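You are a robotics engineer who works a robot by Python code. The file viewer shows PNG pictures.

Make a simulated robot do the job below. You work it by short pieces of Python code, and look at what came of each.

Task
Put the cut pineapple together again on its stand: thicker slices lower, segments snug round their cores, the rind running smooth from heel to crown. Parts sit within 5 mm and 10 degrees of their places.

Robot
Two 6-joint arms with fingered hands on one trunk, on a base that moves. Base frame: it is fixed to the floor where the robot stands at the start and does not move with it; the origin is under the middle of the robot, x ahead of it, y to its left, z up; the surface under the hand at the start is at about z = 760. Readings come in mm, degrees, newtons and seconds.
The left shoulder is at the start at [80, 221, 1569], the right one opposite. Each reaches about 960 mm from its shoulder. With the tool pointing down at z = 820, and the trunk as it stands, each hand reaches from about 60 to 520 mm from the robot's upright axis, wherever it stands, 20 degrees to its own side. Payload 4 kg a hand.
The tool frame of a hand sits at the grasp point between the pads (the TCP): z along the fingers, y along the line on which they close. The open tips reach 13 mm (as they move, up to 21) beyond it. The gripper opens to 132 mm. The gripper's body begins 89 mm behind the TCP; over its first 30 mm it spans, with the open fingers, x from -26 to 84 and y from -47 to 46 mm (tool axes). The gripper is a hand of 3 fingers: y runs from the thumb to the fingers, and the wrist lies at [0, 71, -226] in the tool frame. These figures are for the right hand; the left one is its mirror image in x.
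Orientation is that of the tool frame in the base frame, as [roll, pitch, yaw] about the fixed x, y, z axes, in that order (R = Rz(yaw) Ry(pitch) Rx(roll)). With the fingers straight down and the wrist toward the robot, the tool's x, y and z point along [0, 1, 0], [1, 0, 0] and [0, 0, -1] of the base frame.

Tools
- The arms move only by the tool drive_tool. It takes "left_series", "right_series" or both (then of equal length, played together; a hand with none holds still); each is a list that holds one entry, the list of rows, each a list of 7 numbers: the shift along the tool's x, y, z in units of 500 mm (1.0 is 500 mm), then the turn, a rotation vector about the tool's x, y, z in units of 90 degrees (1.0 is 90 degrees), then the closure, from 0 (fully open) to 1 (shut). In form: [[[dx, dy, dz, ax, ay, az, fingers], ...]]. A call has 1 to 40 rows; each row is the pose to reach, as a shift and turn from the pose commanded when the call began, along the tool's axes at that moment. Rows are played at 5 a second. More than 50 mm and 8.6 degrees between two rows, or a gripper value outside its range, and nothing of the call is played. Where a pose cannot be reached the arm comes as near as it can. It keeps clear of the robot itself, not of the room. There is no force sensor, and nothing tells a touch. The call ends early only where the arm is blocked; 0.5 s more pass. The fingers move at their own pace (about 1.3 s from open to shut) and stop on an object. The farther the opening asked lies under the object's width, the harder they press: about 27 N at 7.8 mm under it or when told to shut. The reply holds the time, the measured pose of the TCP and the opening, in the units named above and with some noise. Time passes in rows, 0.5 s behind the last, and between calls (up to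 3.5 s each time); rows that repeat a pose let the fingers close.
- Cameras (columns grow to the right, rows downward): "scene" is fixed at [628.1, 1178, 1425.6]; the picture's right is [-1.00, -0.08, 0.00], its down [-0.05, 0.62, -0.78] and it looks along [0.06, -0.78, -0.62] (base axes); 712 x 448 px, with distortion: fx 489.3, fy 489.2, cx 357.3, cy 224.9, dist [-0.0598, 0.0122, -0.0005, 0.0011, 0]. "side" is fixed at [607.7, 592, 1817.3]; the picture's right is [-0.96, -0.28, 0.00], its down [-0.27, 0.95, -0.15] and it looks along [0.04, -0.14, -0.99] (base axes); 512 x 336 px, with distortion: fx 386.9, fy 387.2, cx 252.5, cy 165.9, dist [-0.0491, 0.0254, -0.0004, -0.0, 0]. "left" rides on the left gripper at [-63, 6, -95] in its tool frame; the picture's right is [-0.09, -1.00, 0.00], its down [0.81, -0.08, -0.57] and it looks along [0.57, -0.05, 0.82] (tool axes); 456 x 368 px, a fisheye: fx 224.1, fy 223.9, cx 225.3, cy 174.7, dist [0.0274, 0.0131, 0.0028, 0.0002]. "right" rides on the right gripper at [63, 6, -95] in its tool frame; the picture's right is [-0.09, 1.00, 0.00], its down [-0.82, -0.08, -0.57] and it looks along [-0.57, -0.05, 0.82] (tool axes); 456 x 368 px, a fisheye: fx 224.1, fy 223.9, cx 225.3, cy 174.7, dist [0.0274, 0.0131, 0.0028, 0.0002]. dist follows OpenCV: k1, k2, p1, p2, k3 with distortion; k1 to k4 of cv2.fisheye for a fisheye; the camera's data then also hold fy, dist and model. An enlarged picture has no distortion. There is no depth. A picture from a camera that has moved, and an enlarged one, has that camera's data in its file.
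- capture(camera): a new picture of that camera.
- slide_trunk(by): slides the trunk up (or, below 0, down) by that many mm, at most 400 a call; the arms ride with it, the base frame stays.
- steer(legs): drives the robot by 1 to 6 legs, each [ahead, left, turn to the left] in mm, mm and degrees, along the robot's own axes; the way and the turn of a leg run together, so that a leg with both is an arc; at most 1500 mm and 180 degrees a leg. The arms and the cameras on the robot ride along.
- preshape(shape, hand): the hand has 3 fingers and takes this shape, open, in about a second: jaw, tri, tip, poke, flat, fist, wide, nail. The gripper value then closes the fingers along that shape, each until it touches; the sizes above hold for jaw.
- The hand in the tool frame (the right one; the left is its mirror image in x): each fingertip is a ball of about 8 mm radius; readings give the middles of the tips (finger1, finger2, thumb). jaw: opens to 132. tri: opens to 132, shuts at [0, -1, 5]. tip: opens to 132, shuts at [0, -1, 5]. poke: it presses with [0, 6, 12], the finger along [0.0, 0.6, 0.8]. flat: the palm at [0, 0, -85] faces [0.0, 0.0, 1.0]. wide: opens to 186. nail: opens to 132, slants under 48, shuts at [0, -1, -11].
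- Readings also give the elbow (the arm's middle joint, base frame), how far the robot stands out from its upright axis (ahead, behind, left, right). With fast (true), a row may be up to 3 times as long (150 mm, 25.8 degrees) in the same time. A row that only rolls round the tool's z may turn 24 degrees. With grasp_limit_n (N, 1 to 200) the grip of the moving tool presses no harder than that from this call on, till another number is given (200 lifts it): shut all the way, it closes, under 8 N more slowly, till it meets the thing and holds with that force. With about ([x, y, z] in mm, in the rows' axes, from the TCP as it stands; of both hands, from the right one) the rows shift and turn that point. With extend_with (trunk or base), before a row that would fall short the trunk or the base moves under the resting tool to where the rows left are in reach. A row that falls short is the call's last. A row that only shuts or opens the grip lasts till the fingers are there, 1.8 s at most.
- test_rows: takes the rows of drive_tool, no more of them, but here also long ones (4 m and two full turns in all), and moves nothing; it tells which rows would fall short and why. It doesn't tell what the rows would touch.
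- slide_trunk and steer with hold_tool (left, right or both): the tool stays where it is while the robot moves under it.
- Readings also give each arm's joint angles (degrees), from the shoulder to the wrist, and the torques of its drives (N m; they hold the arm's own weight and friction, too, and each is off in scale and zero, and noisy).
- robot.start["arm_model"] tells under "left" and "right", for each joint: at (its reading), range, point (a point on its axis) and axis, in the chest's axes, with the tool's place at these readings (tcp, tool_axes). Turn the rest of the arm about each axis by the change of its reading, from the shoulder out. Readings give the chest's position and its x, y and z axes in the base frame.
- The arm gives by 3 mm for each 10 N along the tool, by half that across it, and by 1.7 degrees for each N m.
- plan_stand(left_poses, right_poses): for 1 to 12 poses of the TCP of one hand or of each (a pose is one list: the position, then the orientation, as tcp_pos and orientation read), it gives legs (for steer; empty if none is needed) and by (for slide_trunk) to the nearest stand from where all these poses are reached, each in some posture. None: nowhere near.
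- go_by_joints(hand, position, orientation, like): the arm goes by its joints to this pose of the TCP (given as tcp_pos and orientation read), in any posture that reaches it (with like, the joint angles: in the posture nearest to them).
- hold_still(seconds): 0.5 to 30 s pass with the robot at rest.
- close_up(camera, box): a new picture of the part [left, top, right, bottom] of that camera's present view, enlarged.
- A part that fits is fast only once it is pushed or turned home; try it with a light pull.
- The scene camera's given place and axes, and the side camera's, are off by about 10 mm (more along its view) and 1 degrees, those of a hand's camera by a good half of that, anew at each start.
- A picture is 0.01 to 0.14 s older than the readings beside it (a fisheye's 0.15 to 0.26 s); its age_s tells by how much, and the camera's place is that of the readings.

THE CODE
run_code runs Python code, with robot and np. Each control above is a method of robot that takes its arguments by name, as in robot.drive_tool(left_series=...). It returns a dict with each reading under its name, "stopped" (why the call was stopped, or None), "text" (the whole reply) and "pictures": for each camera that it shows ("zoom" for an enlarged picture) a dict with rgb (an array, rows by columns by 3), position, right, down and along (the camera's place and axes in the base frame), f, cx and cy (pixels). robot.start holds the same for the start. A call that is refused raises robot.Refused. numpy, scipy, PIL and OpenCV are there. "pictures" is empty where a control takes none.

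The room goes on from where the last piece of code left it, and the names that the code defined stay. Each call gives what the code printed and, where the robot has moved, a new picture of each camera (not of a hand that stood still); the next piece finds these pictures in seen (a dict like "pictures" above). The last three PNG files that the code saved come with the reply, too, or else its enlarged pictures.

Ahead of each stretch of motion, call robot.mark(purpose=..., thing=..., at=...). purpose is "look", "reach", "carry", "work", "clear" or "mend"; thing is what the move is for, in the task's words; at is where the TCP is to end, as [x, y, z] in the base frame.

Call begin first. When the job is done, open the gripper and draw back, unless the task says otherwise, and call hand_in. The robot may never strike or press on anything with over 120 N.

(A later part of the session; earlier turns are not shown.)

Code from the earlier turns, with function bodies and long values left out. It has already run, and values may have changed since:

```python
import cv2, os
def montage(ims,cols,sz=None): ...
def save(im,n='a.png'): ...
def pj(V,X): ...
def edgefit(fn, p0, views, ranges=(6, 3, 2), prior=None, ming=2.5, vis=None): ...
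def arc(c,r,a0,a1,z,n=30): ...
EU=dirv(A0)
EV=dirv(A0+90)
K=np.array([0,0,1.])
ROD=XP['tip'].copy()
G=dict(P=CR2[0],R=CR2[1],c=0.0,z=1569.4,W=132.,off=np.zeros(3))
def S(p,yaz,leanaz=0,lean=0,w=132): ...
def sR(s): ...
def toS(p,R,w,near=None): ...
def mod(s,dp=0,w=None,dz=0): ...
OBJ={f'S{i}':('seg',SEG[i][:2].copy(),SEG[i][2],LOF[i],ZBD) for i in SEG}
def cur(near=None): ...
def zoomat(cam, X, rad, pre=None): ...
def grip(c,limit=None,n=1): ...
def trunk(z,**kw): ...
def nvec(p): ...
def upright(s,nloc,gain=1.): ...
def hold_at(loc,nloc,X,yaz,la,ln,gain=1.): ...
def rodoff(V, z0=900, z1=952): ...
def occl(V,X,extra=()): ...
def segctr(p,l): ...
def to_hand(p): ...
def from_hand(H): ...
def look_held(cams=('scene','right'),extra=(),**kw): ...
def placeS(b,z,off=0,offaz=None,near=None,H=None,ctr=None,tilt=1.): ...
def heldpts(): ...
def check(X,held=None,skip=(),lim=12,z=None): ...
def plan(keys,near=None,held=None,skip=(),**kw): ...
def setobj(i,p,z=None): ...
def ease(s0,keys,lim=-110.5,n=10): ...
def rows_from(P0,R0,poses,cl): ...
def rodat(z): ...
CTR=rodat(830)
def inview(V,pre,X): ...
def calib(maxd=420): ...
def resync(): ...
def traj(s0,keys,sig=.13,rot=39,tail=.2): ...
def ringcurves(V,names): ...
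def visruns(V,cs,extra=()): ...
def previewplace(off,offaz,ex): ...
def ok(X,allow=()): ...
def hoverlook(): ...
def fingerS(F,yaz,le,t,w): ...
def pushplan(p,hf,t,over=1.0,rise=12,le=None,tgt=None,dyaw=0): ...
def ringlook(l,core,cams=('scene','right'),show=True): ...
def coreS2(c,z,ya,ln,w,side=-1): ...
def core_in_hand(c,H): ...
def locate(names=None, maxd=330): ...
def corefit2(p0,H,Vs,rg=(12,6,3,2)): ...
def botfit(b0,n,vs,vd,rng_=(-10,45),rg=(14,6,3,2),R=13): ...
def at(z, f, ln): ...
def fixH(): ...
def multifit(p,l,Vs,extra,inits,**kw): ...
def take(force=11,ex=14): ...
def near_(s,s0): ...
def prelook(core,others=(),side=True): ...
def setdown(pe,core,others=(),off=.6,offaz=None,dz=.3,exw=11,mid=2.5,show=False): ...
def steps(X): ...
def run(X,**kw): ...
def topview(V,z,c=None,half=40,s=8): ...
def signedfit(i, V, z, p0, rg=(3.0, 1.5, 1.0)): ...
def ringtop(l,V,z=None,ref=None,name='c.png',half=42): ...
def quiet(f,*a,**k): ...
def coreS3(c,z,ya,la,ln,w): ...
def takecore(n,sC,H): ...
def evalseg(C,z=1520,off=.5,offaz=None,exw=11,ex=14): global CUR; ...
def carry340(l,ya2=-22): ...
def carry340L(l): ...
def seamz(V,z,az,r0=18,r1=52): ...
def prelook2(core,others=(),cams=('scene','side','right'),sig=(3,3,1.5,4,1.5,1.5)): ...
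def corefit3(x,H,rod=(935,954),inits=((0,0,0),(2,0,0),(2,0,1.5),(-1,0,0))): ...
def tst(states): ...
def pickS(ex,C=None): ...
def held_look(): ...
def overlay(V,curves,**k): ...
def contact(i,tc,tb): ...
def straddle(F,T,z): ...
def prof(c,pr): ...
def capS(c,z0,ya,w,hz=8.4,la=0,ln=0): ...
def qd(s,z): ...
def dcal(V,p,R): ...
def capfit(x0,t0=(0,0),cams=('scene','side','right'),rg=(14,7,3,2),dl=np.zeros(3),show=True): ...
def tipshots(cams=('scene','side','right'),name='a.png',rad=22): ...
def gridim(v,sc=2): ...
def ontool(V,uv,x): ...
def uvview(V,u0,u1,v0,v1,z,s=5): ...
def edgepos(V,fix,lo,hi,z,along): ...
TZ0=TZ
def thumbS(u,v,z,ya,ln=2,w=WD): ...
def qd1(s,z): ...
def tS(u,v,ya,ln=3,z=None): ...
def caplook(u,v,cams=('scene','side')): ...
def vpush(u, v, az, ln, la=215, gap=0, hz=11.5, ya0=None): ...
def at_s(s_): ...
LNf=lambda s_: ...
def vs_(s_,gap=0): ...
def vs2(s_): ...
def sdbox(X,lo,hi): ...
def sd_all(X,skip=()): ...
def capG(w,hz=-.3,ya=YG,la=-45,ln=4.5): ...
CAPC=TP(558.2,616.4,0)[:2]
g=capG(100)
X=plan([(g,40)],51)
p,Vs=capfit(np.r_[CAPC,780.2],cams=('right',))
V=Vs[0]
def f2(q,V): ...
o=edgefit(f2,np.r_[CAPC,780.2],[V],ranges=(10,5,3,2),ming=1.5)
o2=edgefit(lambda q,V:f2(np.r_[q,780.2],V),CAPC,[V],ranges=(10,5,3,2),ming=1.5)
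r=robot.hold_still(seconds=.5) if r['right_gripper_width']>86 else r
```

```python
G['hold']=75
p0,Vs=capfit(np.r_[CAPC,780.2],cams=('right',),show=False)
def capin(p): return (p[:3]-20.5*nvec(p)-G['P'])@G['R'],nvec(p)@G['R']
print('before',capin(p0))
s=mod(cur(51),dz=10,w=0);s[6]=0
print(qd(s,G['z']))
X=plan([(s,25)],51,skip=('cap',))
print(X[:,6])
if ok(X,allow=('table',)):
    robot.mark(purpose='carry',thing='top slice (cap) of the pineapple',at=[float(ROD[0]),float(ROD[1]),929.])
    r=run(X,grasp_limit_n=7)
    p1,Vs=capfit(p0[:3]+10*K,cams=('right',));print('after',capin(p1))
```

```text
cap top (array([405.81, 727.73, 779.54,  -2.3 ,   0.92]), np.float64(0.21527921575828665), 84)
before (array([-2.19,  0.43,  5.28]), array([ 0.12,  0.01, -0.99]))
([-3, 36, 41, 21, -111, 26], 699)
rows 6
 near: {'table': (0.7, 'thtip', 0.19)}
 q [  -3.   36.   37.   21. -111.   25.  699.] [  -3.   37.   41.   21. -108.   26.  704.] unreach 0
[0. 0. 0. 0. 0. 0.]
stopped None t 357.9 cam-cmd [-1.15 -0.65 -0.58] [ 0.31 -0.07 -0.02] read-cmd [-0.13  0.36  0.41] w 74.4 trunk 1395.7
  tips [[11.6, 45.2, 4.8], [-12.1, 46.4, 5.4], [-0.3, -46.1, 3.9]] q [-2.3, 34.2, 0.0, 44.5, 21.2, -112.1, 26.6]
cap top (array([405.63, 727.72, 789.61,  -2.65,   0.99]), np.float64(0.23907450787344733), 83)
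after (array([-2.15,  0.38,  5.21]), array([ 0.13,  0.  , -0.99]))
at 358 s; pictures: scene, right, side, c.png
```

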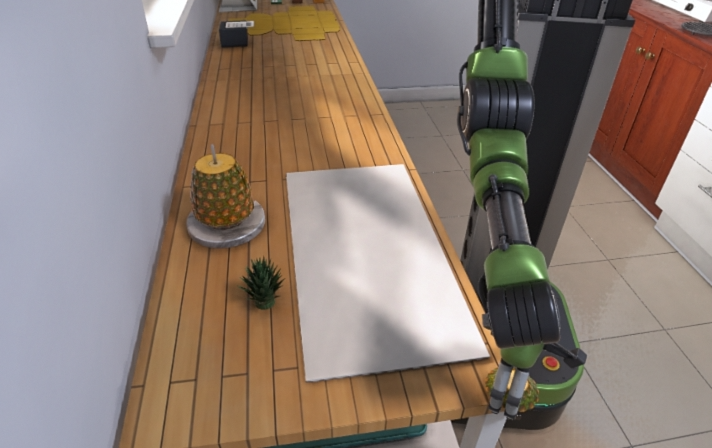

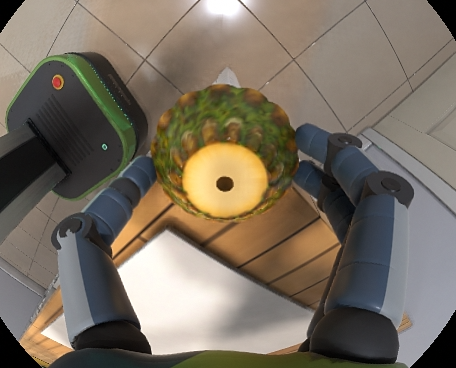

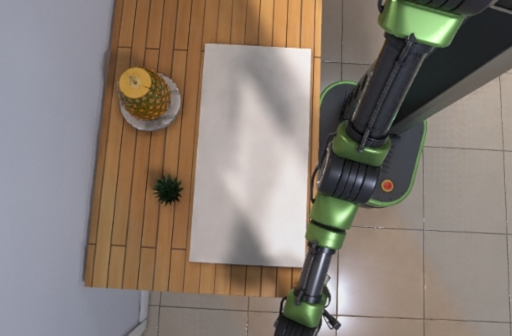

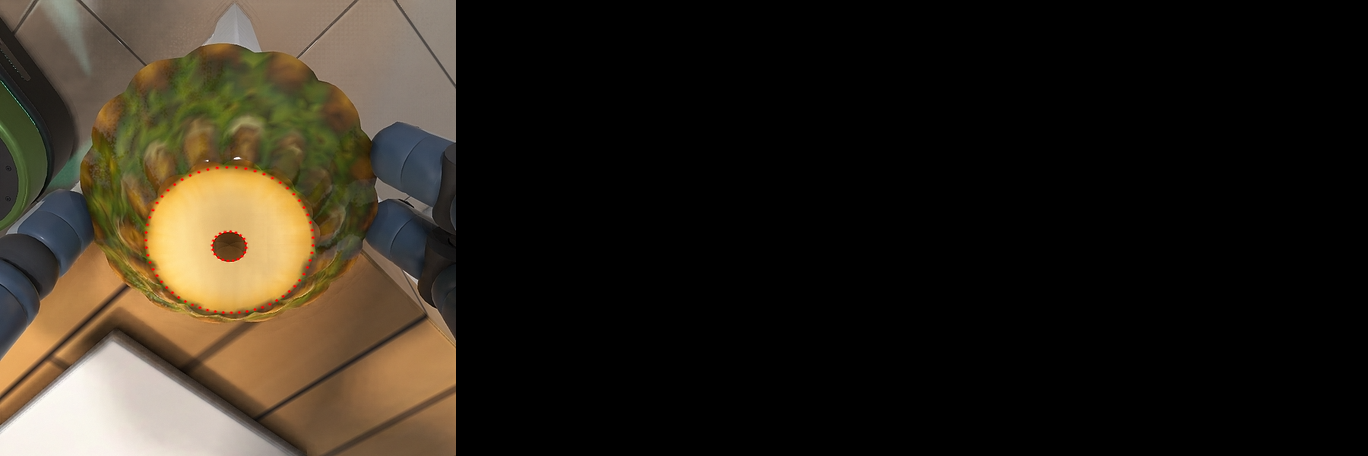

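```python
res=[]
for d,t in (((0,0,0),(0,0)),((-2,0,2),(0,0)),((-1,-1,3),(0,0)),((-2.5,-.5,2),(.5,0))):
    p,Vs=capfit(p1[:3]+np.array(d),t,cams=('right',),show=False);print(capin(p))
for ya in (110,130,150,170,189):
    for z in (975,928):
        s=S(np.r_[ROD[:2],z],ya,0,0,0)
        print(ya,z,[qd(s,tz) for tz in (1480,1520)])
print(rodat(961),rodat(920),ROD,CTR)
```

```text
cap top (array([405.64, 727.71, 789.56,  -2.66,   1.05]), np.float64(0.24870168503530932), 83)
(array([-2.19,  0.36,  5.25]), array([ 0.13,  0.  , -0.99]))
cap top (array([405.69, 727.72, 789.54,  -2.56,   1.11]), np.float64(0.23221152308165108), 84)
(array([-2.2 ,  0.35,  5.27]), array([ 0.13,  0.01, -0.99]))
cap top (array([405.74, 727.7 , 789.38,  -2.94,   1.19]), np.float64(0.2128982755368603), 84)
(array([-2.4 ,  0.39,  5.42]), array([ 0.13,  0.  , -0.99]))
cap top (array([405.77, 727.66, 789.38,  -2.87,   1.05]), np.float64(0.2227943180312825), 84)
(array([-2.41,  0.4 ,  5.42]), array([ 0.13,  0.  , -0.99]))
110 975 [([65, 21, 85, -40, -95, -108], 581), ([65, 20, 79, -39, -91, -104], 601)]
110 928 [([65, 20, 78, -39, -90, -103], 605), ([65, 20, 71, -40, -84, -99], 628)]
130 975 [([66, 17, 90, -34, -85, -125], 561), ([66, 16, 85, -34, -79, -122], 582)]
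130 928 [([66, 16, 84, -34, -79, -121], 586), ([66, 16, 77, -35, -73, -117], 609)]
150 975 [([68, 15, 94, -23, -76, -144], 545), ([68, 14, 89, -24, -70, -142], 567)]
150 928 [([68, 13, 87, -24, -69, -141], 571), ([68, 13, 81, -26, -63, -138], 595)]
170 975 [([71, 13, 96, -10, -70, -166], 536), ([71, 12, 91, -10, -64, -165], 558)]
170 928 [([71, 12, 90, -10, -63, -165], 562), ([71, 12, 83, -11, -56, -163], 587)]
189 975 [([74, 13, 96, 5, -69, 172], 535), ([74, 12, 91, 6, -63, 171], 557)]
189 928 [([74, 12, 90, 6, -62, 171], 561), ([74, 11, 84, 6, -55, 170], 586)]
[965.85 343.83 961.  ] [965.75 343.96 920.  ] [965.85 343.83 961.09] [965.52 344.26 830.  ]
at 358 s; pictures: 1220_zoom.png, 1222_zoom.png, 1224_zoom.png
```

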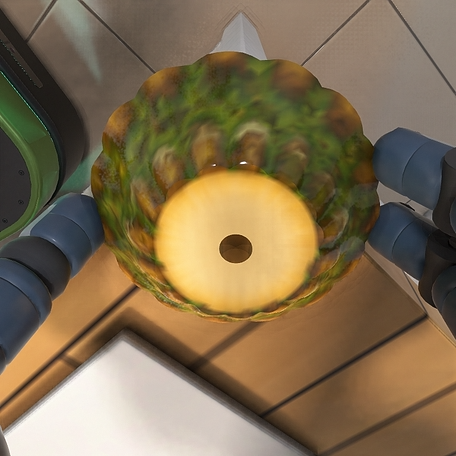

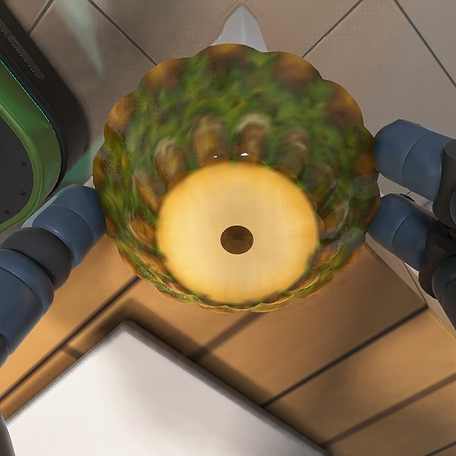

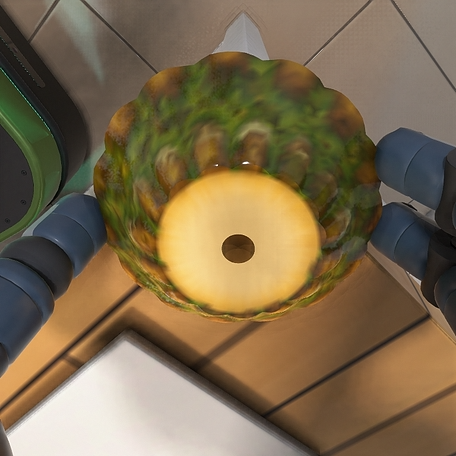

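```python
loc=np.array([-1.0,.4,4.5]);nloc=np.array([.105,.005,-.994]);nloc/=np.linalg.norm(nloc)
def capheld(loc,nloc):
    e1=np.cross(nloc,[0,1,0]);e1/=np.linalg.norm(e1);e2=np.cross(nloc,e1);an=np.radians(np.arange(0,360,15))[:,None]
    return np.vstack([loc+h*nloc+R_*(np.cos(an)*e1+np.sin(an)*e2) for R_,h in((41,0),(25,0),(10,0),(20,20.5))])
HC=capheld(loc,nloc)
OBJ.pop('cap',None)
YC=150
tgt=hold_at(loc,nloc,np.r_[rodat(961)[:2],970.],YC,0,0);print(tgt,qd(tgt,1500),qd(mod(tgt,dz=-46),1500))
s0=cur(51);s0[6]=0
TZ=1500
s1=mod(s0,dz=TZ-G['z'])
mid=s1+.45*(tgt-s1);mid[2]=950
pre=mod(tgt,dz=14,dp=-40*(tgt-s1)[:3]*[1,1,0]/np.linalg.norm((tgt-s1)[:2]));pre[3]=YC-3
keys=[(mid,200),(pre,200),(mod(tgt,dz=9),90),(tgt,40)]
X,Xd=traj(s1,keys,sig=.2);print(len(X));check(Xd,HC,z=TZ)
print([qd(x,TZ) for x in X[::3]])
```

```text
[966.11 343.2  974.58 150.     3.26   5.07   0.  ] ([66, 16, 88, -29, -76, -143], 570) ([66, 16, 81, -30, -69, -140], 595)
25
Traceback (most recent call last):
  File "code53", line 6, in check
    R=sR(s);P,r,nm=handpts(s[6]);P=s[:3]+P@R.T;q,D=ikw('right',B,s[:3],R);Q.append(np.r_[q if q is not None else np.full(6,np.nan),D])
                   ~~~~~~~^^^^^^
  File "code38", line 3, in handpts
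    def handpts(w): return _hp(G['hold'] if (w<1 and G.get('hold')) else w)
                           ~~~^^^^^^^^^^^^^^^^^^^^^^^^^^^^^^^^^^^^^^^^^^^^^
  File "code46", line 4, in _hp
    y=w/2+8;tz=tipz(w);P=[];r=[];nm=[]
               ~~~~^^^
  File "code30", line 24, in tipz
    def tipz(w): return float(np.interp(w,*TZ))
                              ~~~~~~~~~^^^^^^^
TypeError: Value after * must be an iterable, not int
at 358 s; pictures: none, as the robot has not moved
```

```python
TZ=TZ0;print(TZ)
TRK=1500
keys=[(mid,200),(pre,200),(mod(tgt,dz=9),90),(tgt,40)]
X,Xd=traj(s1,keys,sig=.2);print(len(X));check(Xd,HC,z=TRK)
print([qd(x,TRK) for x in X[::3]])
print(np.c_[X[:,:3]@EU,X[:,:3]@EV,X[:,2:]].round(1))
```

```text
([0, 132, 150, 186], [4.9, 4.9, -0.5, -13.5])
25
 near: {'rod*': (11.1, 'held', 0.96)}
 q [  -3.    9.   41.  -43. -134. -144.  532.] [ 66.  36.  97.  21. -76.  26. 698.] unreach 0
[([-2, 35, 42, 21, -111, 26], 697), ([2, 27, 59, 11, -124, 12], 661), ([11, 18, 77, -10, -134, -21], 609), ([22, 12, 89, -32, -130, -59], 565), ([35, 9, 96, -42, -115, -90], 539), ([50, 10, 97, -40, -96, -117], 532), ([62, 14, 93, -32, -81, -138], 550), ([66, 16, 88, -29, -76, -144], 568), ([66, 16, 88, -29, -76, -143], 570)]
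[[ 561.4  614.7  879.5   51.5    3.2   -3.1    0. ]
 [ 569.4  606.   882.3   53.2    3.2   -3.     0. ]
 [ 586.8  587.   888.3   56.9    3.2   -2.7    0. ]
 [ 610.6  561.   896.5   62.1    3.2   -2.3    0. ]
 [ 636.3  532.9  905.3   67.6    3.2   -1.8    0. ]
 [ 662.2  504.6  914.2   73.2    3.2   -1.3    0. ]
 [ 688.1  476.3  923.2   78.8    3.2   -0.9    0. ]
 [ 714.   448.   932.1   84.4    3.2   -0.4    0. ]
 [ 740.   419.7  940.6   90.     3.2    0.1    0. ]
 [ 766.1  391.2  948.2   95.7    3.2    0.6    0. ]
 [ 792.4  362.5  954.1  101.6    3.2    1.1    0. ]
 [ 818.8  333.7  959.   107.6    3.2    1.6    0. ]
 [ 845.2  304.8  963.5  113.6    3.2    2.1    0. ]
 [ 871.7  275.9  968.1  119.6    3.2    2.7    0. ]
 [ 898.1  247.   972.6  125.7    3.2    3.2    0. ]
 [ 924.5  218.2  977.1  131.7    3.2    3.7    0. ]
 [ 950.6  189.7  981.4  137.6    3.2    4.2    0. ]
 [ 974.7  163.5  984.8  142.8    3.3    4.7    0. ]
 [ 993.9  142.5  986.   146.6    3.3    5.     0. ]
 [1007.1  128.   984.5  148.6    3.3    5.1    0. ]
 [1014.9  119.5  981.   149.6    3.3    5.1    0. ]
 [1018.   116.1  977.3  149.9    3.3    5.1    0. ]
 [1018.7  115.4  975.2  150.     3.3    5.1    0. ]
 [1018.7  115.3  974.6  150.     3.3    5.1    0. ]
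 [1018.8  115.3  974.6  150.     3.3    5.1    0. ]]
at 358 s; pictures: none, as the robot has not moved
```

```python
zsave=G['z']
for TRK in (1500,1520):
    G['z']=TRK
    s1=mod(s0,dz=TRK-zsave)
    for fa,ya_,za in ((.2,100,0),(.3,110,10),(.35,120,10)):
        a=s1+fa*(tgt-s1);a[3]=ya_;a[2]=s1[2]+za
        b=s1+.62*(tgt-s1);b[3]=140;b[2]=955
        keys=ease(s1,[(a,200),(b,220),(pre,200),(mod(tgt,dz=9),90),(tgt,40)],lim=-109.5)
        X,Xd=traj(s1,keys,sig=.2);print(TRK,fa,ya_,len(X));check(Xd,HC,z=TRK)
G['z']=zsave
```

```text
extra lean 21.5 end 0.0
1500 0.2 100 29
 near: {'rod*': (11.1, 'held', 0.97)}
 q [  -3.    3.   41.  -40. -111. -144.  516.] [ 66.  36. 101.  21. -76.  26. 698.] unreach 0
 extra lean 23.0 end 0.0
1500 0.3 110 29
 near: {'rod*': (11.1, 'held', 0.97)}
 q [  -3.    4.   41.  -40. -112. -144.  516.] [ 66.  36. 101.  21. -76.  26. 698.] unreach 0
 extra lean 23.0 end 0.0
1500 0.35 120 29
 near: {'rod*': (11.1, 'held', 0.97)}
 q [  -3.    4.   41.  -40. -112. -144.  516.] [ 66.  36. 101.  21. -76.  26. 698.] unreach 0
 extra lean 21.5 end 0.0
1520 0.2 100 29
 near: {'rod*': (11.1, 'held', 0.97)}
 q [  -3.    4.   41.  -40. -111. -142.  528.] [ 66.  36.  98.  21. -73.  26. 698.] unreach 0
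 extra lean 23.0 end 0.0
1520 0.3 110 29
 near: {'rod*': (11.1, 'held', 0.97)}
 q [  -3.    4.   41.  -40. -112. -142.  528.] [ 66.  36.  98.  21. -73.  26. 698.] unreach 0
 extra lean 23.0 end 0.0
1520 0.35 120 29
 near: {'rod*': (11.1, 'held', 0.97)}
 q [  -3.    4.   41.  -40. -112. -142.  528.] [ 66.  36.  98.  21. -73.  26. 698.] unreach 0
at 358 s; pictures: none, as the robot has not moved
```

```python
robot.mark(purpose='carry',thing='top slice (cap) of the pineapple',at=[float(x) for x in tgt[:3]])
r=trunk(1500)
print(G['P'],G['off'],cur(51))
if r['right_gripper_width']>70:
    s1=cur(51);s1[6]=0
    a=s1+.2*(tgt-s1);a[3]=100;a[2]=s1[2]+4
    b=s1+.62*(tgt-s1);b[3]=140;b[2]=955
    keys=ease(s1,[(a,200),(b,220),(pre,200),(mod(tgt,dz=9),90),(tgt,40)],lim=-109)
    X=plan(keys,51,held=HC,sig=.2)
    print(X[:,6].max())
    if ok(X): r=run(X,grasp_limit_n=7)
```

```text
stopped None t 359.9 cam-cmd [-1.59  2.16 -1.22] [ 0.2  -0.08 -0.12] read-cmd [ 0.87  1.26 -0.09] w 74.4 trunk 1499.9
  tips [[11.6, 45.2, 4.8], [-12.1, 46.4, 5.4], [-0.3, -46.1, 3.9]] q [-2.2, 34.4, 0.0, 44.1, 21.1, -112.0, 26.5]
resync [-0.1  -0.31  0.35] [ 0.01  0.   -0.01] 0.28
[404.73 727.44 879.14] [0. 0. 0.] [404.73 727.44 879.14  50.99   3.18  -3.2    0.  ]
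 extra lean 22.5 end 0.0
rows 29
 near: {'rod*': (11.1, 'held', 0.97)}
 q [  -3.    3.   41.  -40. -111. -144.  516.] [ 66.  36. 101.  21. -76.  26. 698.] unreach 0
0.0
stopped None t 366.6 cam-cmd [-0.07 -0.96  0.08] [-0.03  0.01 -0.19] read-cmd [ 1.19  1.3  -0.88] w 74.5 trunk 1501.1
  tips [[11.6, 45.2, 4.8], [-12.0, 44.7, 4.9], [-0.3, -46.1, 3.9]] q [66.7, 16.8, 0.0, 87.5, -28.4, -75.5, -143.7]
at 367 s; pictures: scene, right, left, side
```

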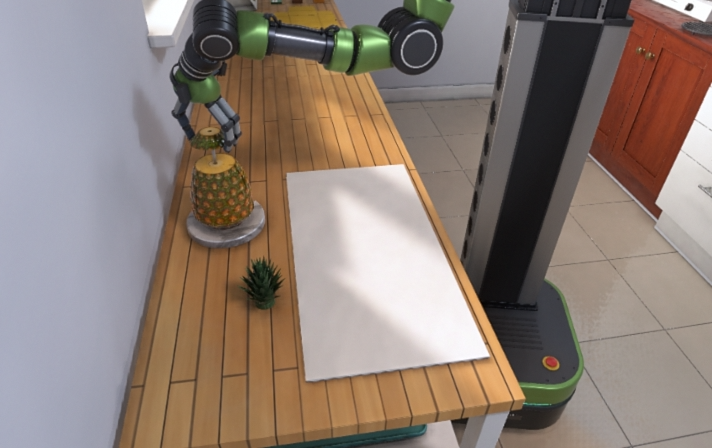

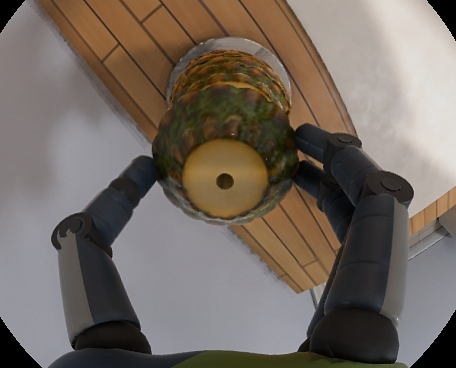

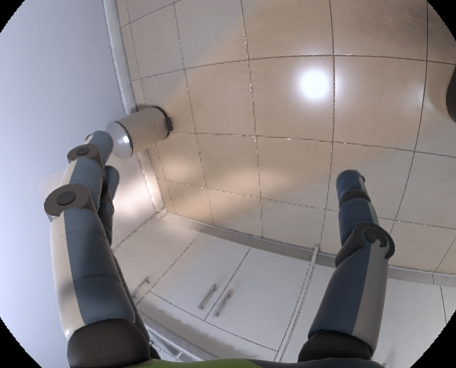

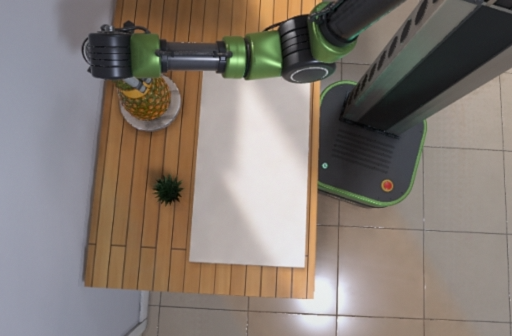

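```python
x0=G['P']+G['R']@(loc+20.5*nloc);print(x0)
Vs=[zoomat(c,x0-25*K,60) for c in ('scene','side','right')]
ims=[]
for v in Vs:
    o=overlay(v,[arc(x0[:2],20.14,0,354,x0[2],40),arc(x0[:2],41,0,354,x0[2]-20.5,40)],box=(0,0,999,999))
    ims.append(np.clip(cv2.resize(o,None,fx=1.5,fy=1.5,interpolation=cv2.INTER_CUBIC)*1.4,0,255).astype(np.uint8))
save(montage(ims,2),'a.png')
```

```text
[965.85 343.82 990.5 ]
at 367 s; pictures: none, as the robot has not moved
```

View /workdir/runs/start0/a.png

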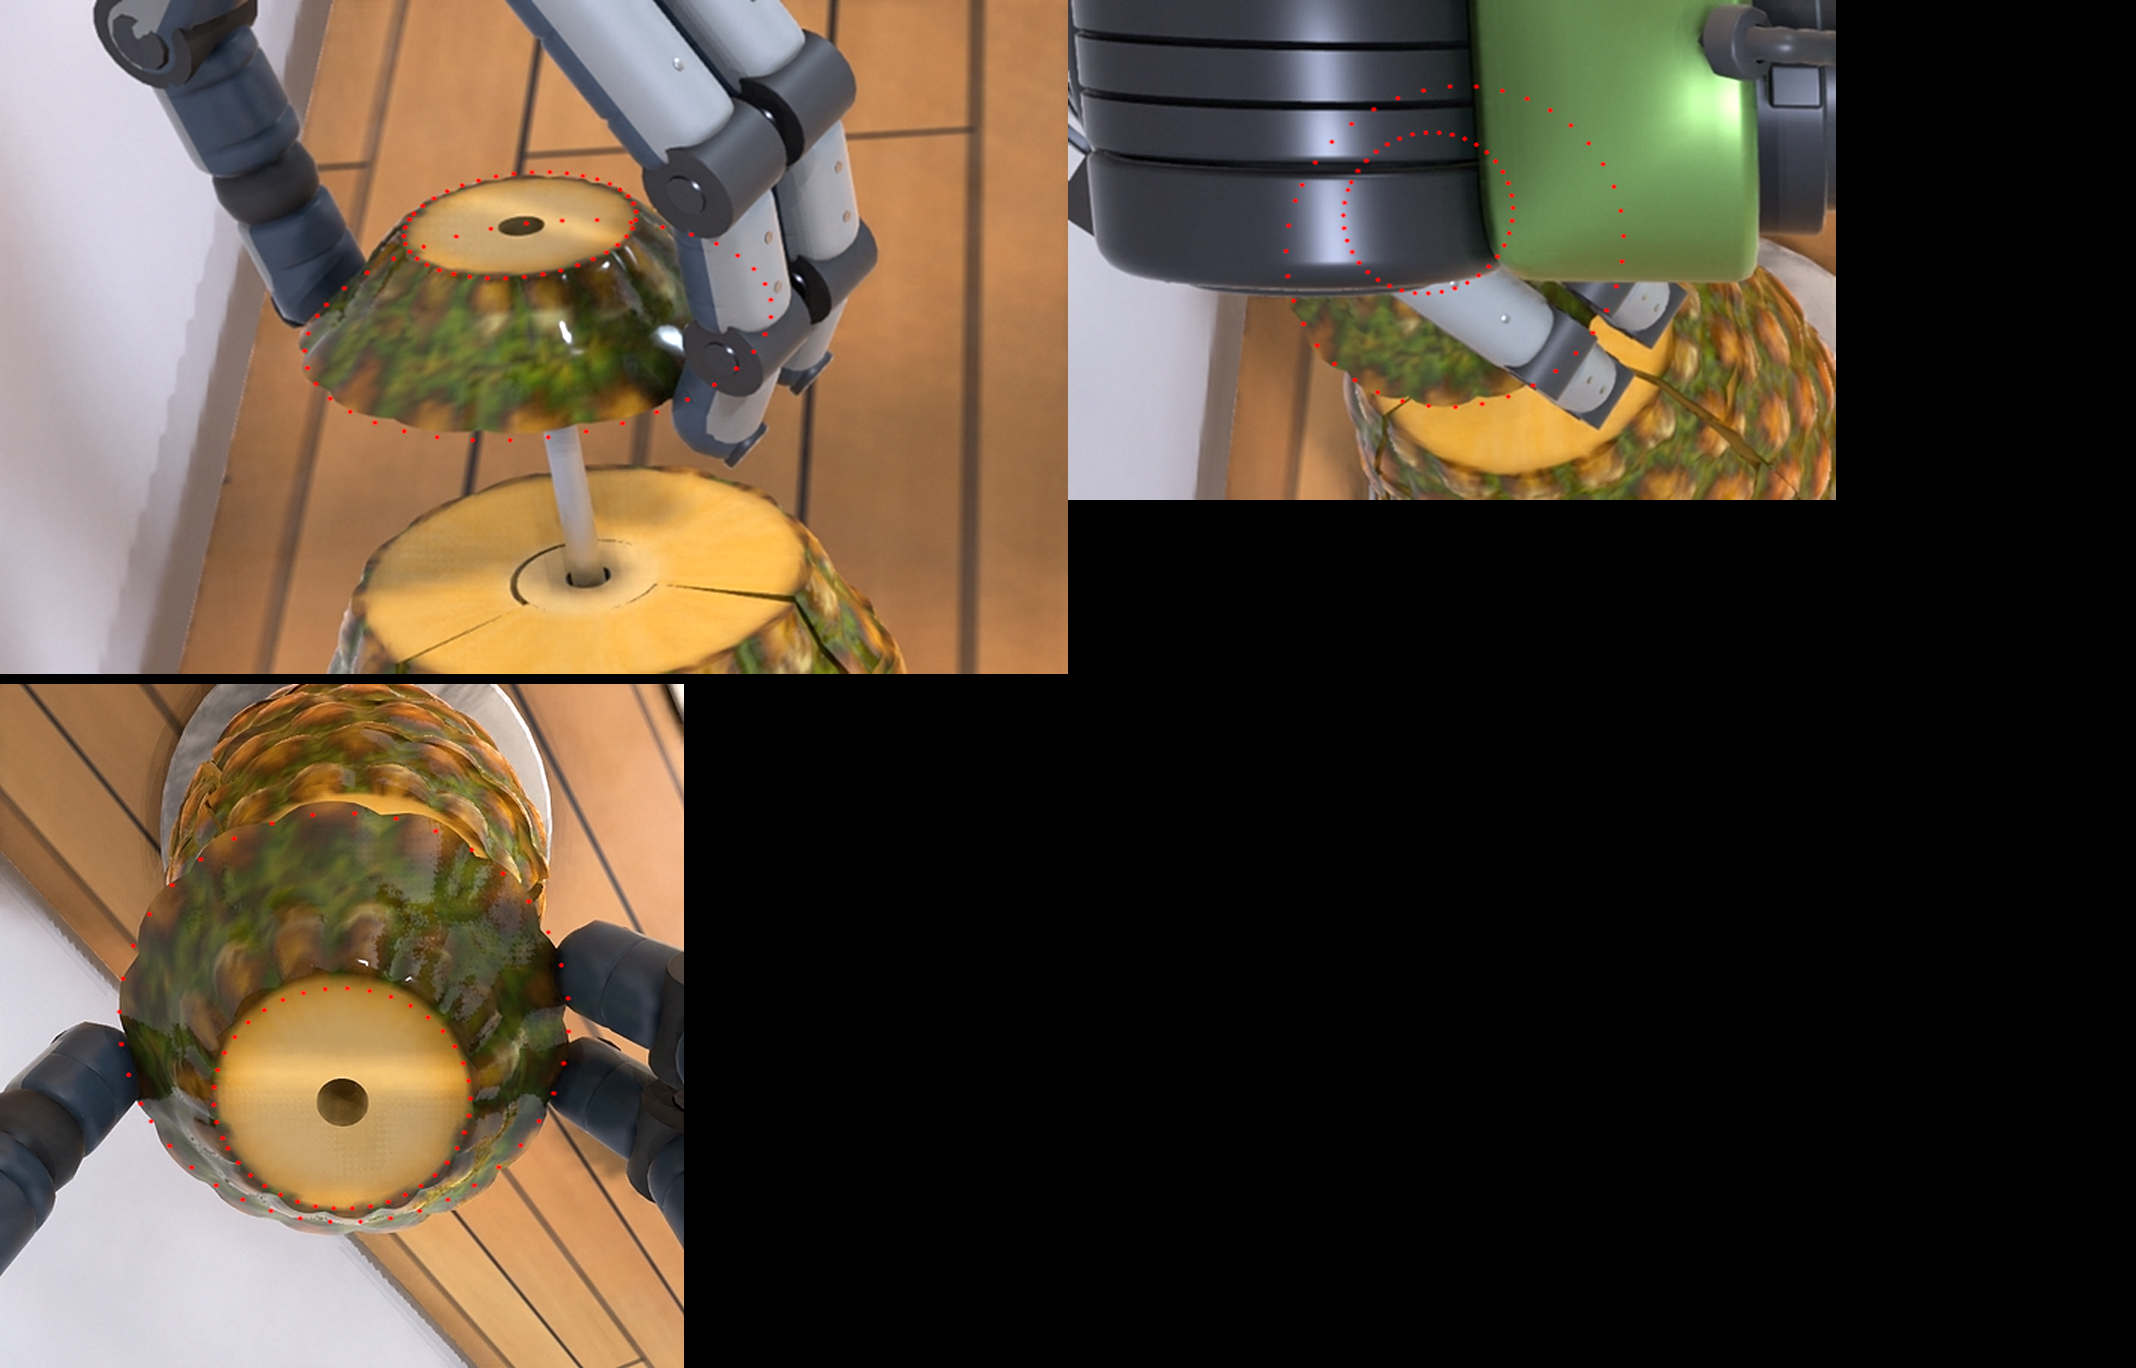

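```python
def capcurves(p,Rb=41.):
    n=nvec(p);e1=np.cross(n,[0,1,0]);e1/=np.linalg.norm(e1);e2=np.cross(n,e1);an=np.radians(np.arange(0,360,5))[:,None]
    c=np.cos(an)*e1+np.sin(an)*e2
    return [p[:3]+20.14*c,(p[:3]+4.1*c)[::3],p[:3]-20.5*n+Rb*c]
Vs=[zoomat(c,x0-22*K,52) for c in ('scene','side','right')]
t,nn=rodoff(Vs[0],924,945);print('rodoff scene',t,nn)
for V in (Vs[0],Vs[2]):
    for t0 in ((0,0),(-3,-5)):
        o=edgefit(lambda p,V:capcurves(p)[:2],np.r_[x0,t0],[V],ranges=(14,7,3,2),ming=1.5);print(V['cam'],o)
for t0 in ((0,0),(-3,-5)):
    o=edgefit(lambda p,V:capcurves(p)[:2],np.r_[x0,t0],[Vs[0],Vs[2]],ranges=(14,7,3,2),ming=1.5);print('both',o)
p=o[0]
save(montage([np.clip(cv2.resize(overlay(v,capcurves(p),box=(0,0,999,999)),None,fx=1.5,fy=1.5,interpolation=cv2.INTER_CUBIC)*1.3,0,255).astype(np.uint8) for v in Vs],2),'c.png')
```

```text
rodoff scene -0.03292125192092443 [ 0.93  0.37 -0.  ]
scene (array([973.45, 324.85, 980.15,  -1.34,  -1.48]), np.float64(0.43973436388040166), 100)
scene (array([973.39, 325.01, 980.25,  -1.34,  -1.48]), np.float64(0.4239613641630168), 100)
right (array([965.79, 343.79, 988.67,  -2.6 , -11.93]), np.float64(0.24704017221662325), 91)
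right (array([965.77, 343.77, 988.76,  -6.75, -11.61]), np.float64(0.29441387127544855), 91)
both (array([965.46, 343.03, 990.14,  -0.44,  -2.3 ]), np.float64(0.5043109223497302), 181)
both (array([965.47, 343.05, 990.09,  -0.01,  -2.38]), np.float64(0.48818939307817), 187)
at 367 s; pictures: none, as the robot has not moved
```

View /workdir/runs/start0/c.png

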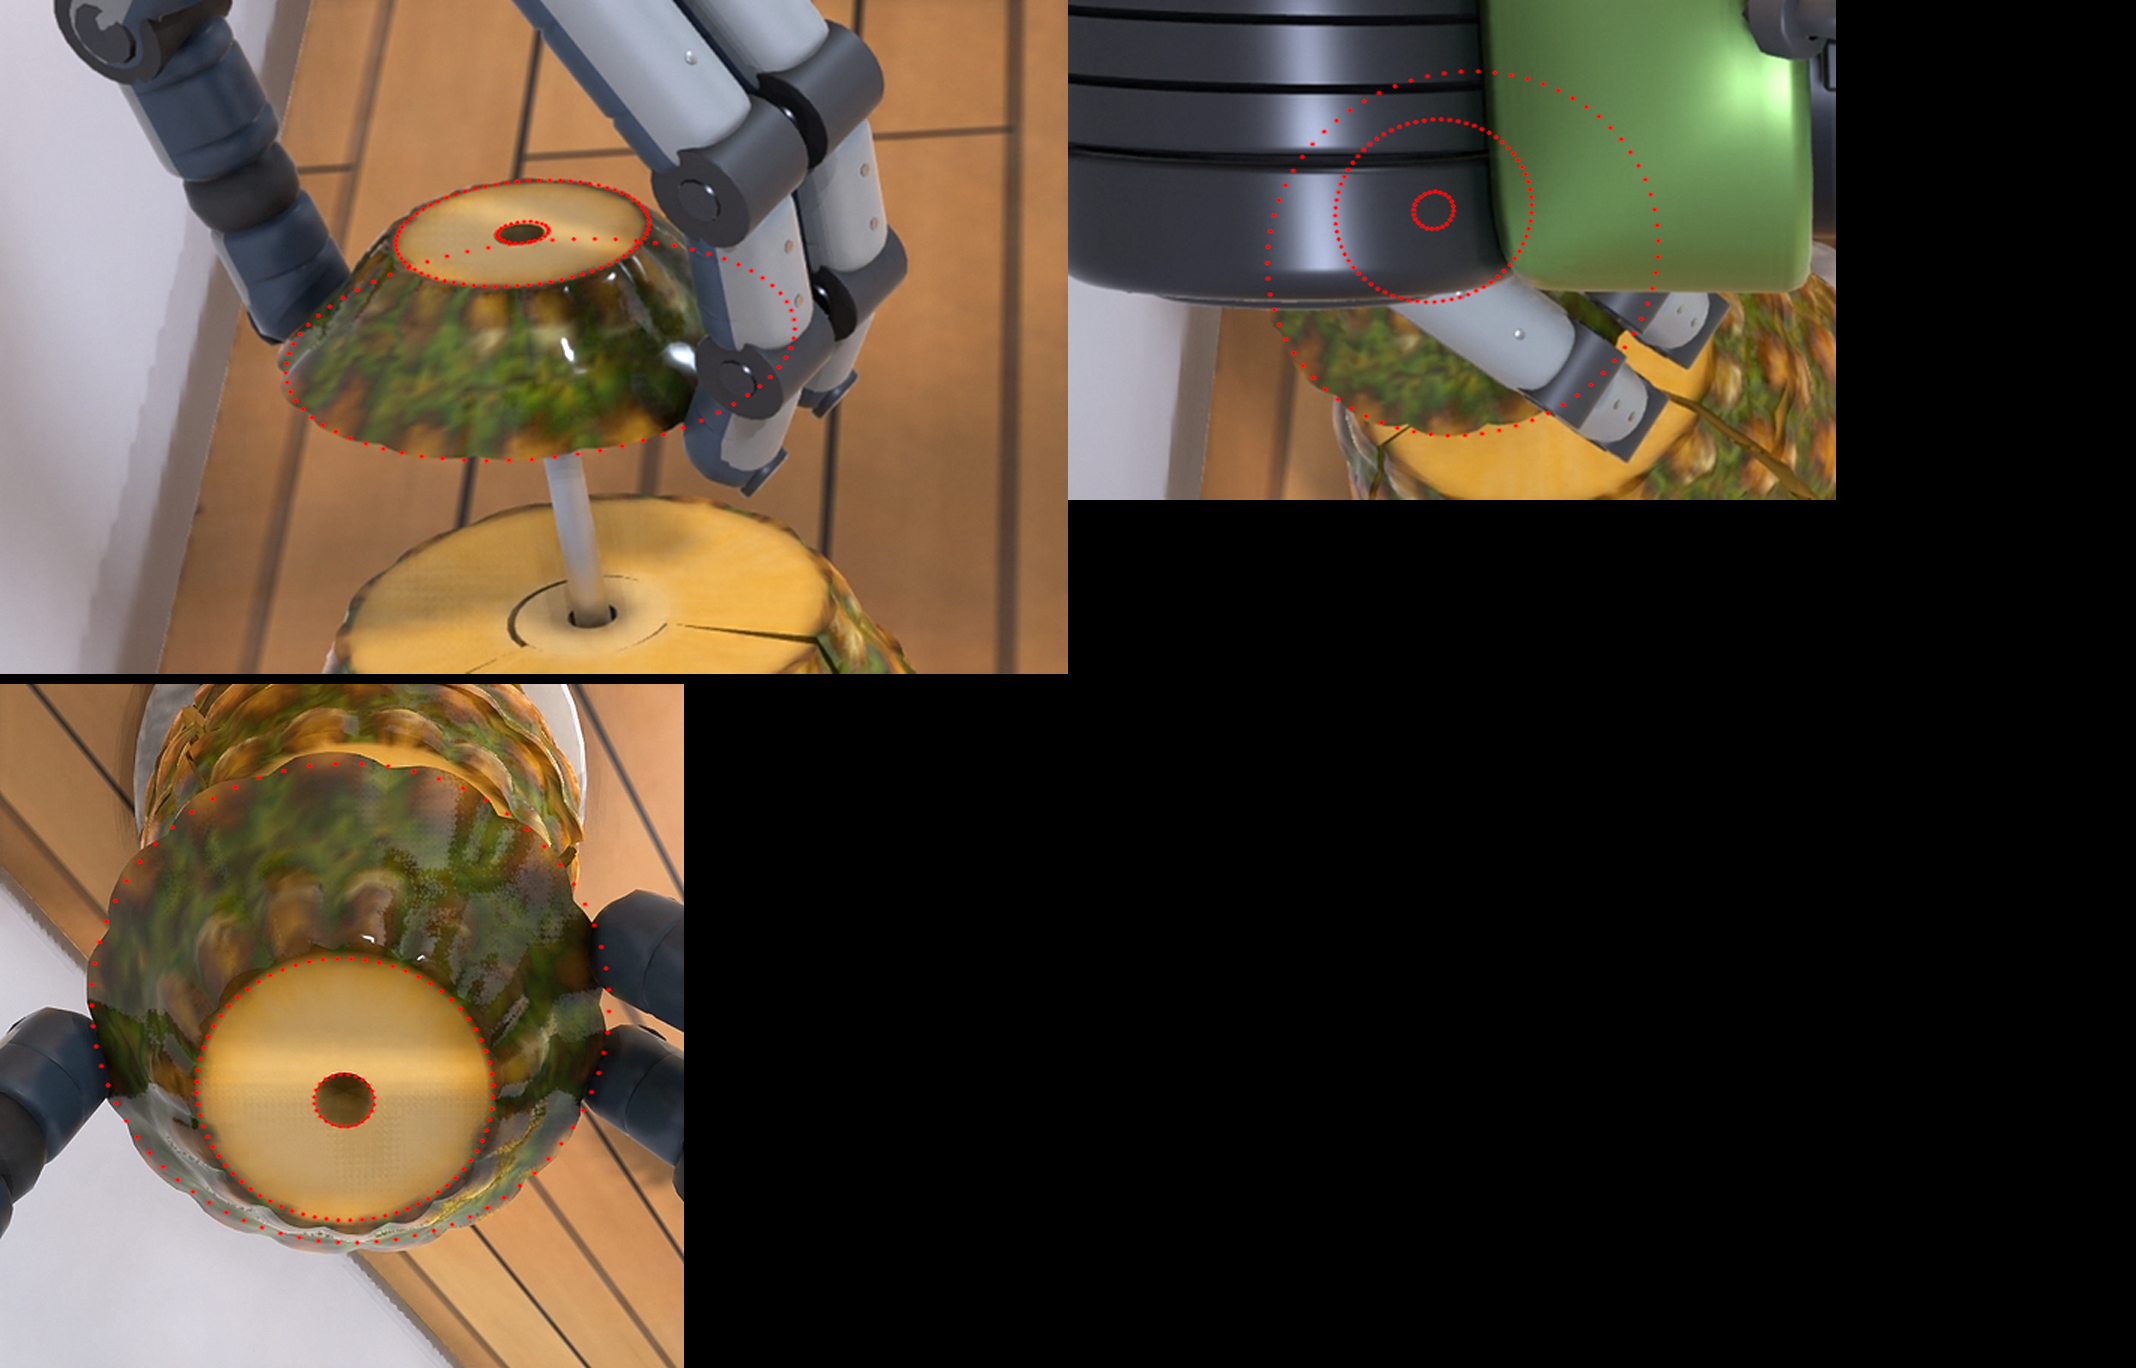

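```python
def capvis(p,V):
    cs=capcurves(p);out=[]
    n=nvec(p)
    for k_,c in enumerate(cs):
        hid=occl(V,c)
        if k_==2:
            rad=c-(p[:3]-20.5*n);rad/=np.linalg.norm(rad,axis=1)[:,None];nrm=rad*.8+n*.6
            d=V['p']-c;d/=np.linalg.norm(d,axis=1)[:,None];hid|=(nrm*d).sum(1)<.12
        if V['cam']=='side' and k_<2: hid[:]=True
        if V['cam']=='side' and k_==2: hid|=pj(V,c)[:,1]<215
        i_=np.where(~hid)[0];out+=[(k_,r_) for r_ in np.split(i_,np.where(np.diff(i_)>1)[0]+1) if len(r_)>=3]
    return out
idx={id(V):capvis(p,V) for V in Vs}
def fn(q,V):
    r_=q[:5].copy()
    if V['cam']=='right': r_[:3]-=q[5:8]
    cs=capcurves(r_,q[8]);return [cs[k_][i_] for k_,i_ in idx[id(V)]]
for t0 in ((0,-2.3),(-2,-5),(1,0)):
    o=edgefit(fn,np.r_[p[:3],t0,0,0,0,41.3],Vs,ranges=(7,4,3,3),ming=1.5,prior=lambda q:q[5:8]/1.);q=o[0];b=q[:3]-20.5*nvec(q);print(q,o[1:],'bottom',b,(b-rodat(961))[:2])
pc=q.copy()
save(montage([np.clip(cv2.resize(overlay(v,fn(q,v),box=(0,0,999,999)),None,fx=1.2,fy=1.2,interpolation=cv2.INTER_CUBIC)*1.3,0,255).astype(np.uint8) for v in Vs],3),'c.png')
```

```text
[966.23 342.6  989.94  -0.64  -2.42   0.9   -0.26  -0.41  41.44] (np.float64(0.7373165197001342), 257) bottom [966.46 343.47 969.46] [ 0.61 -0.36]
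[966.35 343.01 989.97  -0.95  -2.74   0.97   0.01  -0.15  41.06] (np.float64(0.6350312268053849), 251) bottom [966.68 343.99 969.5 ] [0.83 0.17]
[966.24 342.61 989.95  -0.63  -2.44   0.9   -0.27  -0.38  41.44] (np.float64(0.7267689565094948), 255) bottom [966.46 343.49 969.47] [ 0.61 -0.34]
at 367 s; pictures: none, as the robot has not moved
```

```python
q=np.array([966.1,342.8,989.95,-.7,-2.5]);b=q[:3]-20.5*nvec(q)
loc=(b-G['P'])@G['R'];nloc=nvec(q)@G['R'];print(loc,nloc);HC=capheld(loc,nloc)
def capat(z): 
    R=upright(cur(YC),nloc,1.);s=toS(np.r_[rodat(z)[:2],z]-R@loc,R,0,YC);return s
k1,k2,k3=capat(965.5),capat(950),capat(925.5)
print(k1,k3)
X=plan([(k1,12),(k2,20),(k3,32)],YC,held=HC,skip=('rod',))
tp=k3[:3]+G['tips']@sR(k3).T;print('tips',tp,np.linalg.norm(tp[:,:2]-CTR[:2],axis=1))
if ok(X,allow=('S1','S7','S10')):
    robot.mark(purpose='carry',thing='top slice (cap) of the pineapple',at=[float(x) for x in k3[:3]])
    r=run(X,grasp_limit_n=7)
    x0=G['P']+G['R']@(loc+20.5*nloc)
    Vs=[zoomat(c,x0-15*K,55) for c in ('scene','side','right')]
    save(montage([np.clip(cv2.resize(overlay(v,capcurves(np.r_[x0,0,0])[:1],box=(0,0,999,999)),None,fx=1.3,fy=1.3,interpolation=cv2.INTER_CUBIC)*1.3,0,255).astype(np.uint8) for v in Vs],3),'c.png')
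```

```text
[-1.07 -0.12  5.02] [ 0.15  0.   -0.99]
[965.68 343.54 970.63 149.99   4.51   7.34   0.  ] [965.58 343.68 930.63 149.99   4.51   7.34   0.  ]
rows 13
 near: {'S10': (-2.2, 'f2tip', 0.98), 'S7': (-1.0, 'thtip', 0.98), 'S1': (1.5, 'f1tip', 0.91), 'S1*': (5.9, 'held', 0.98), 'S7*': (5.9, 'held', 0.98), 'S10*': (5.9, 'held', 0.91), 'c4*': (7.7, 'held', 0.98)}
 q [  65.   16.   79.  -32.  -76. -143.  570.] [  66.   17.   88.  -29.  -71. -140.  600.] unreach 0
tips [[ 918.78  345.18  927.8 ]
 [ 926.03  367.35  924.16]
 [1009.58  329.99  926.54]] [46.75 45.74 46.32]
stopped None t 369.2 cam-cmd [ 0.67 -3.   -0.3 ] [ 0.2   0.29 -0.29] read-cmd [ 1.32 -0.18 -0.73] w 74.0 trunk 1501.1
  tips [[11.6, 45.2, 4.8], [-12.0, 44.7, 4.9], [-0.3, -46.1, 3.9]] q [65.8, 17.2, 0.0, 79.5, -31.2, -70.7, -140.2]
at 369 s; pictures: scene, right, side
```

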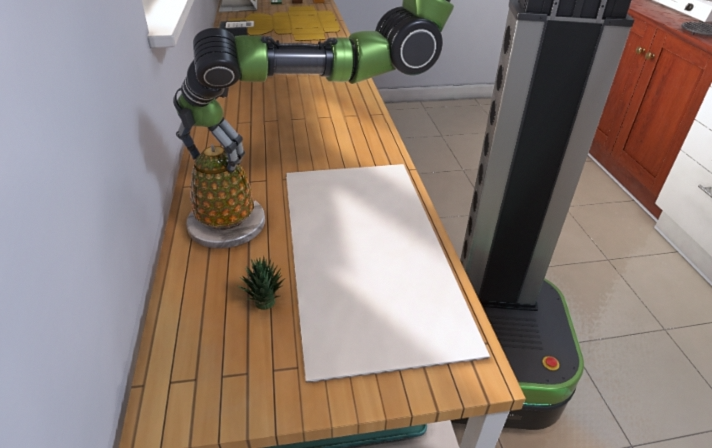

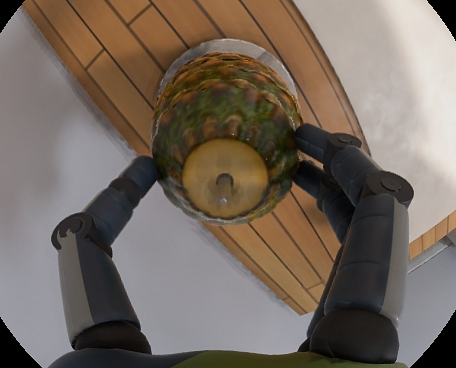

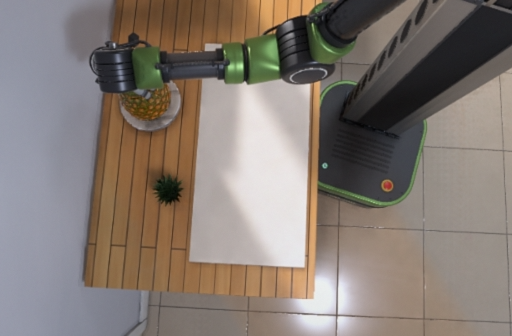

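View /workdir/runs/start0/c.png

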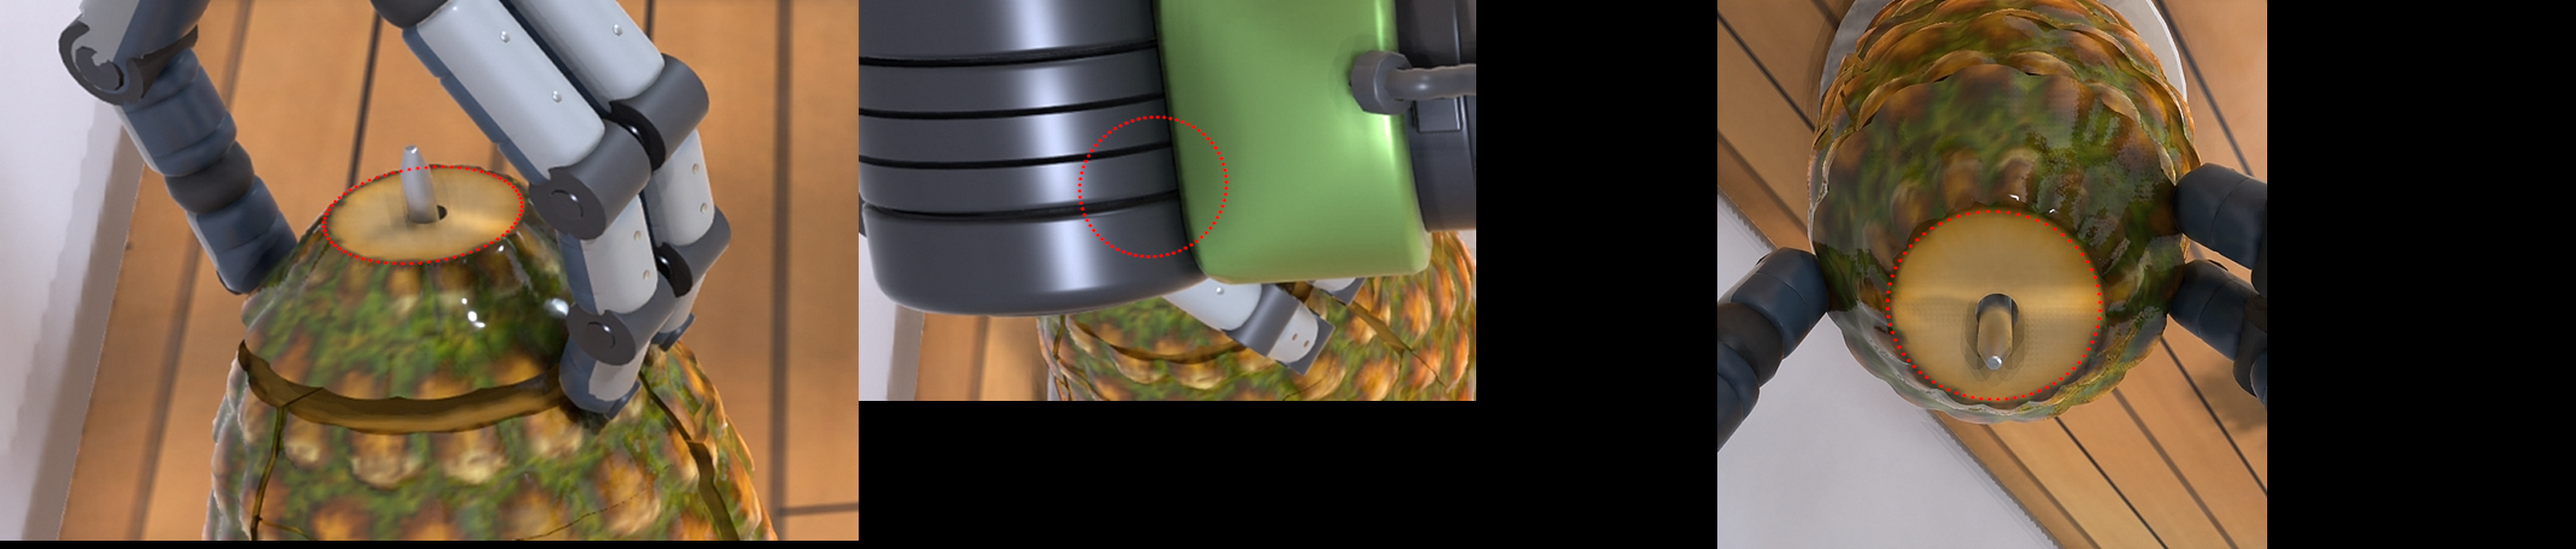

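```python
CR=np.array([831.4,568.])
Vc=[zoomat(c,np.r_[CR,815],75) for c in ('scene','side')]
ims=[]
for v in Vc:
    im=np.clip(255*(cv2.resize(v['img'],None,fx=2,fy=2,interpolation=cv2.INTER_CUBIC)/255.)**.6,0,255).astype(np.uint8);ims.append(im)
save(montage(ims,2),'a.png')
v=zoomat('scene',np.r_[CR,780],30)
v2=dict(v);v2['img']=np.clip(255*(v['img']/255.)**.6,0,255).astype(np.uint8)
o=overlay(v2,[arc(CR,19.5,0,354,759.7,60)],box=(0,0,999,999));print(o.shape)
save(cv2.resize(o,None,fx=2.5,fy=2.5,interpolation=cv2.INTER_CUBIC),'b.png')
```

```text
(449, 712, 3)
at 369 s; pictures: b.png
```

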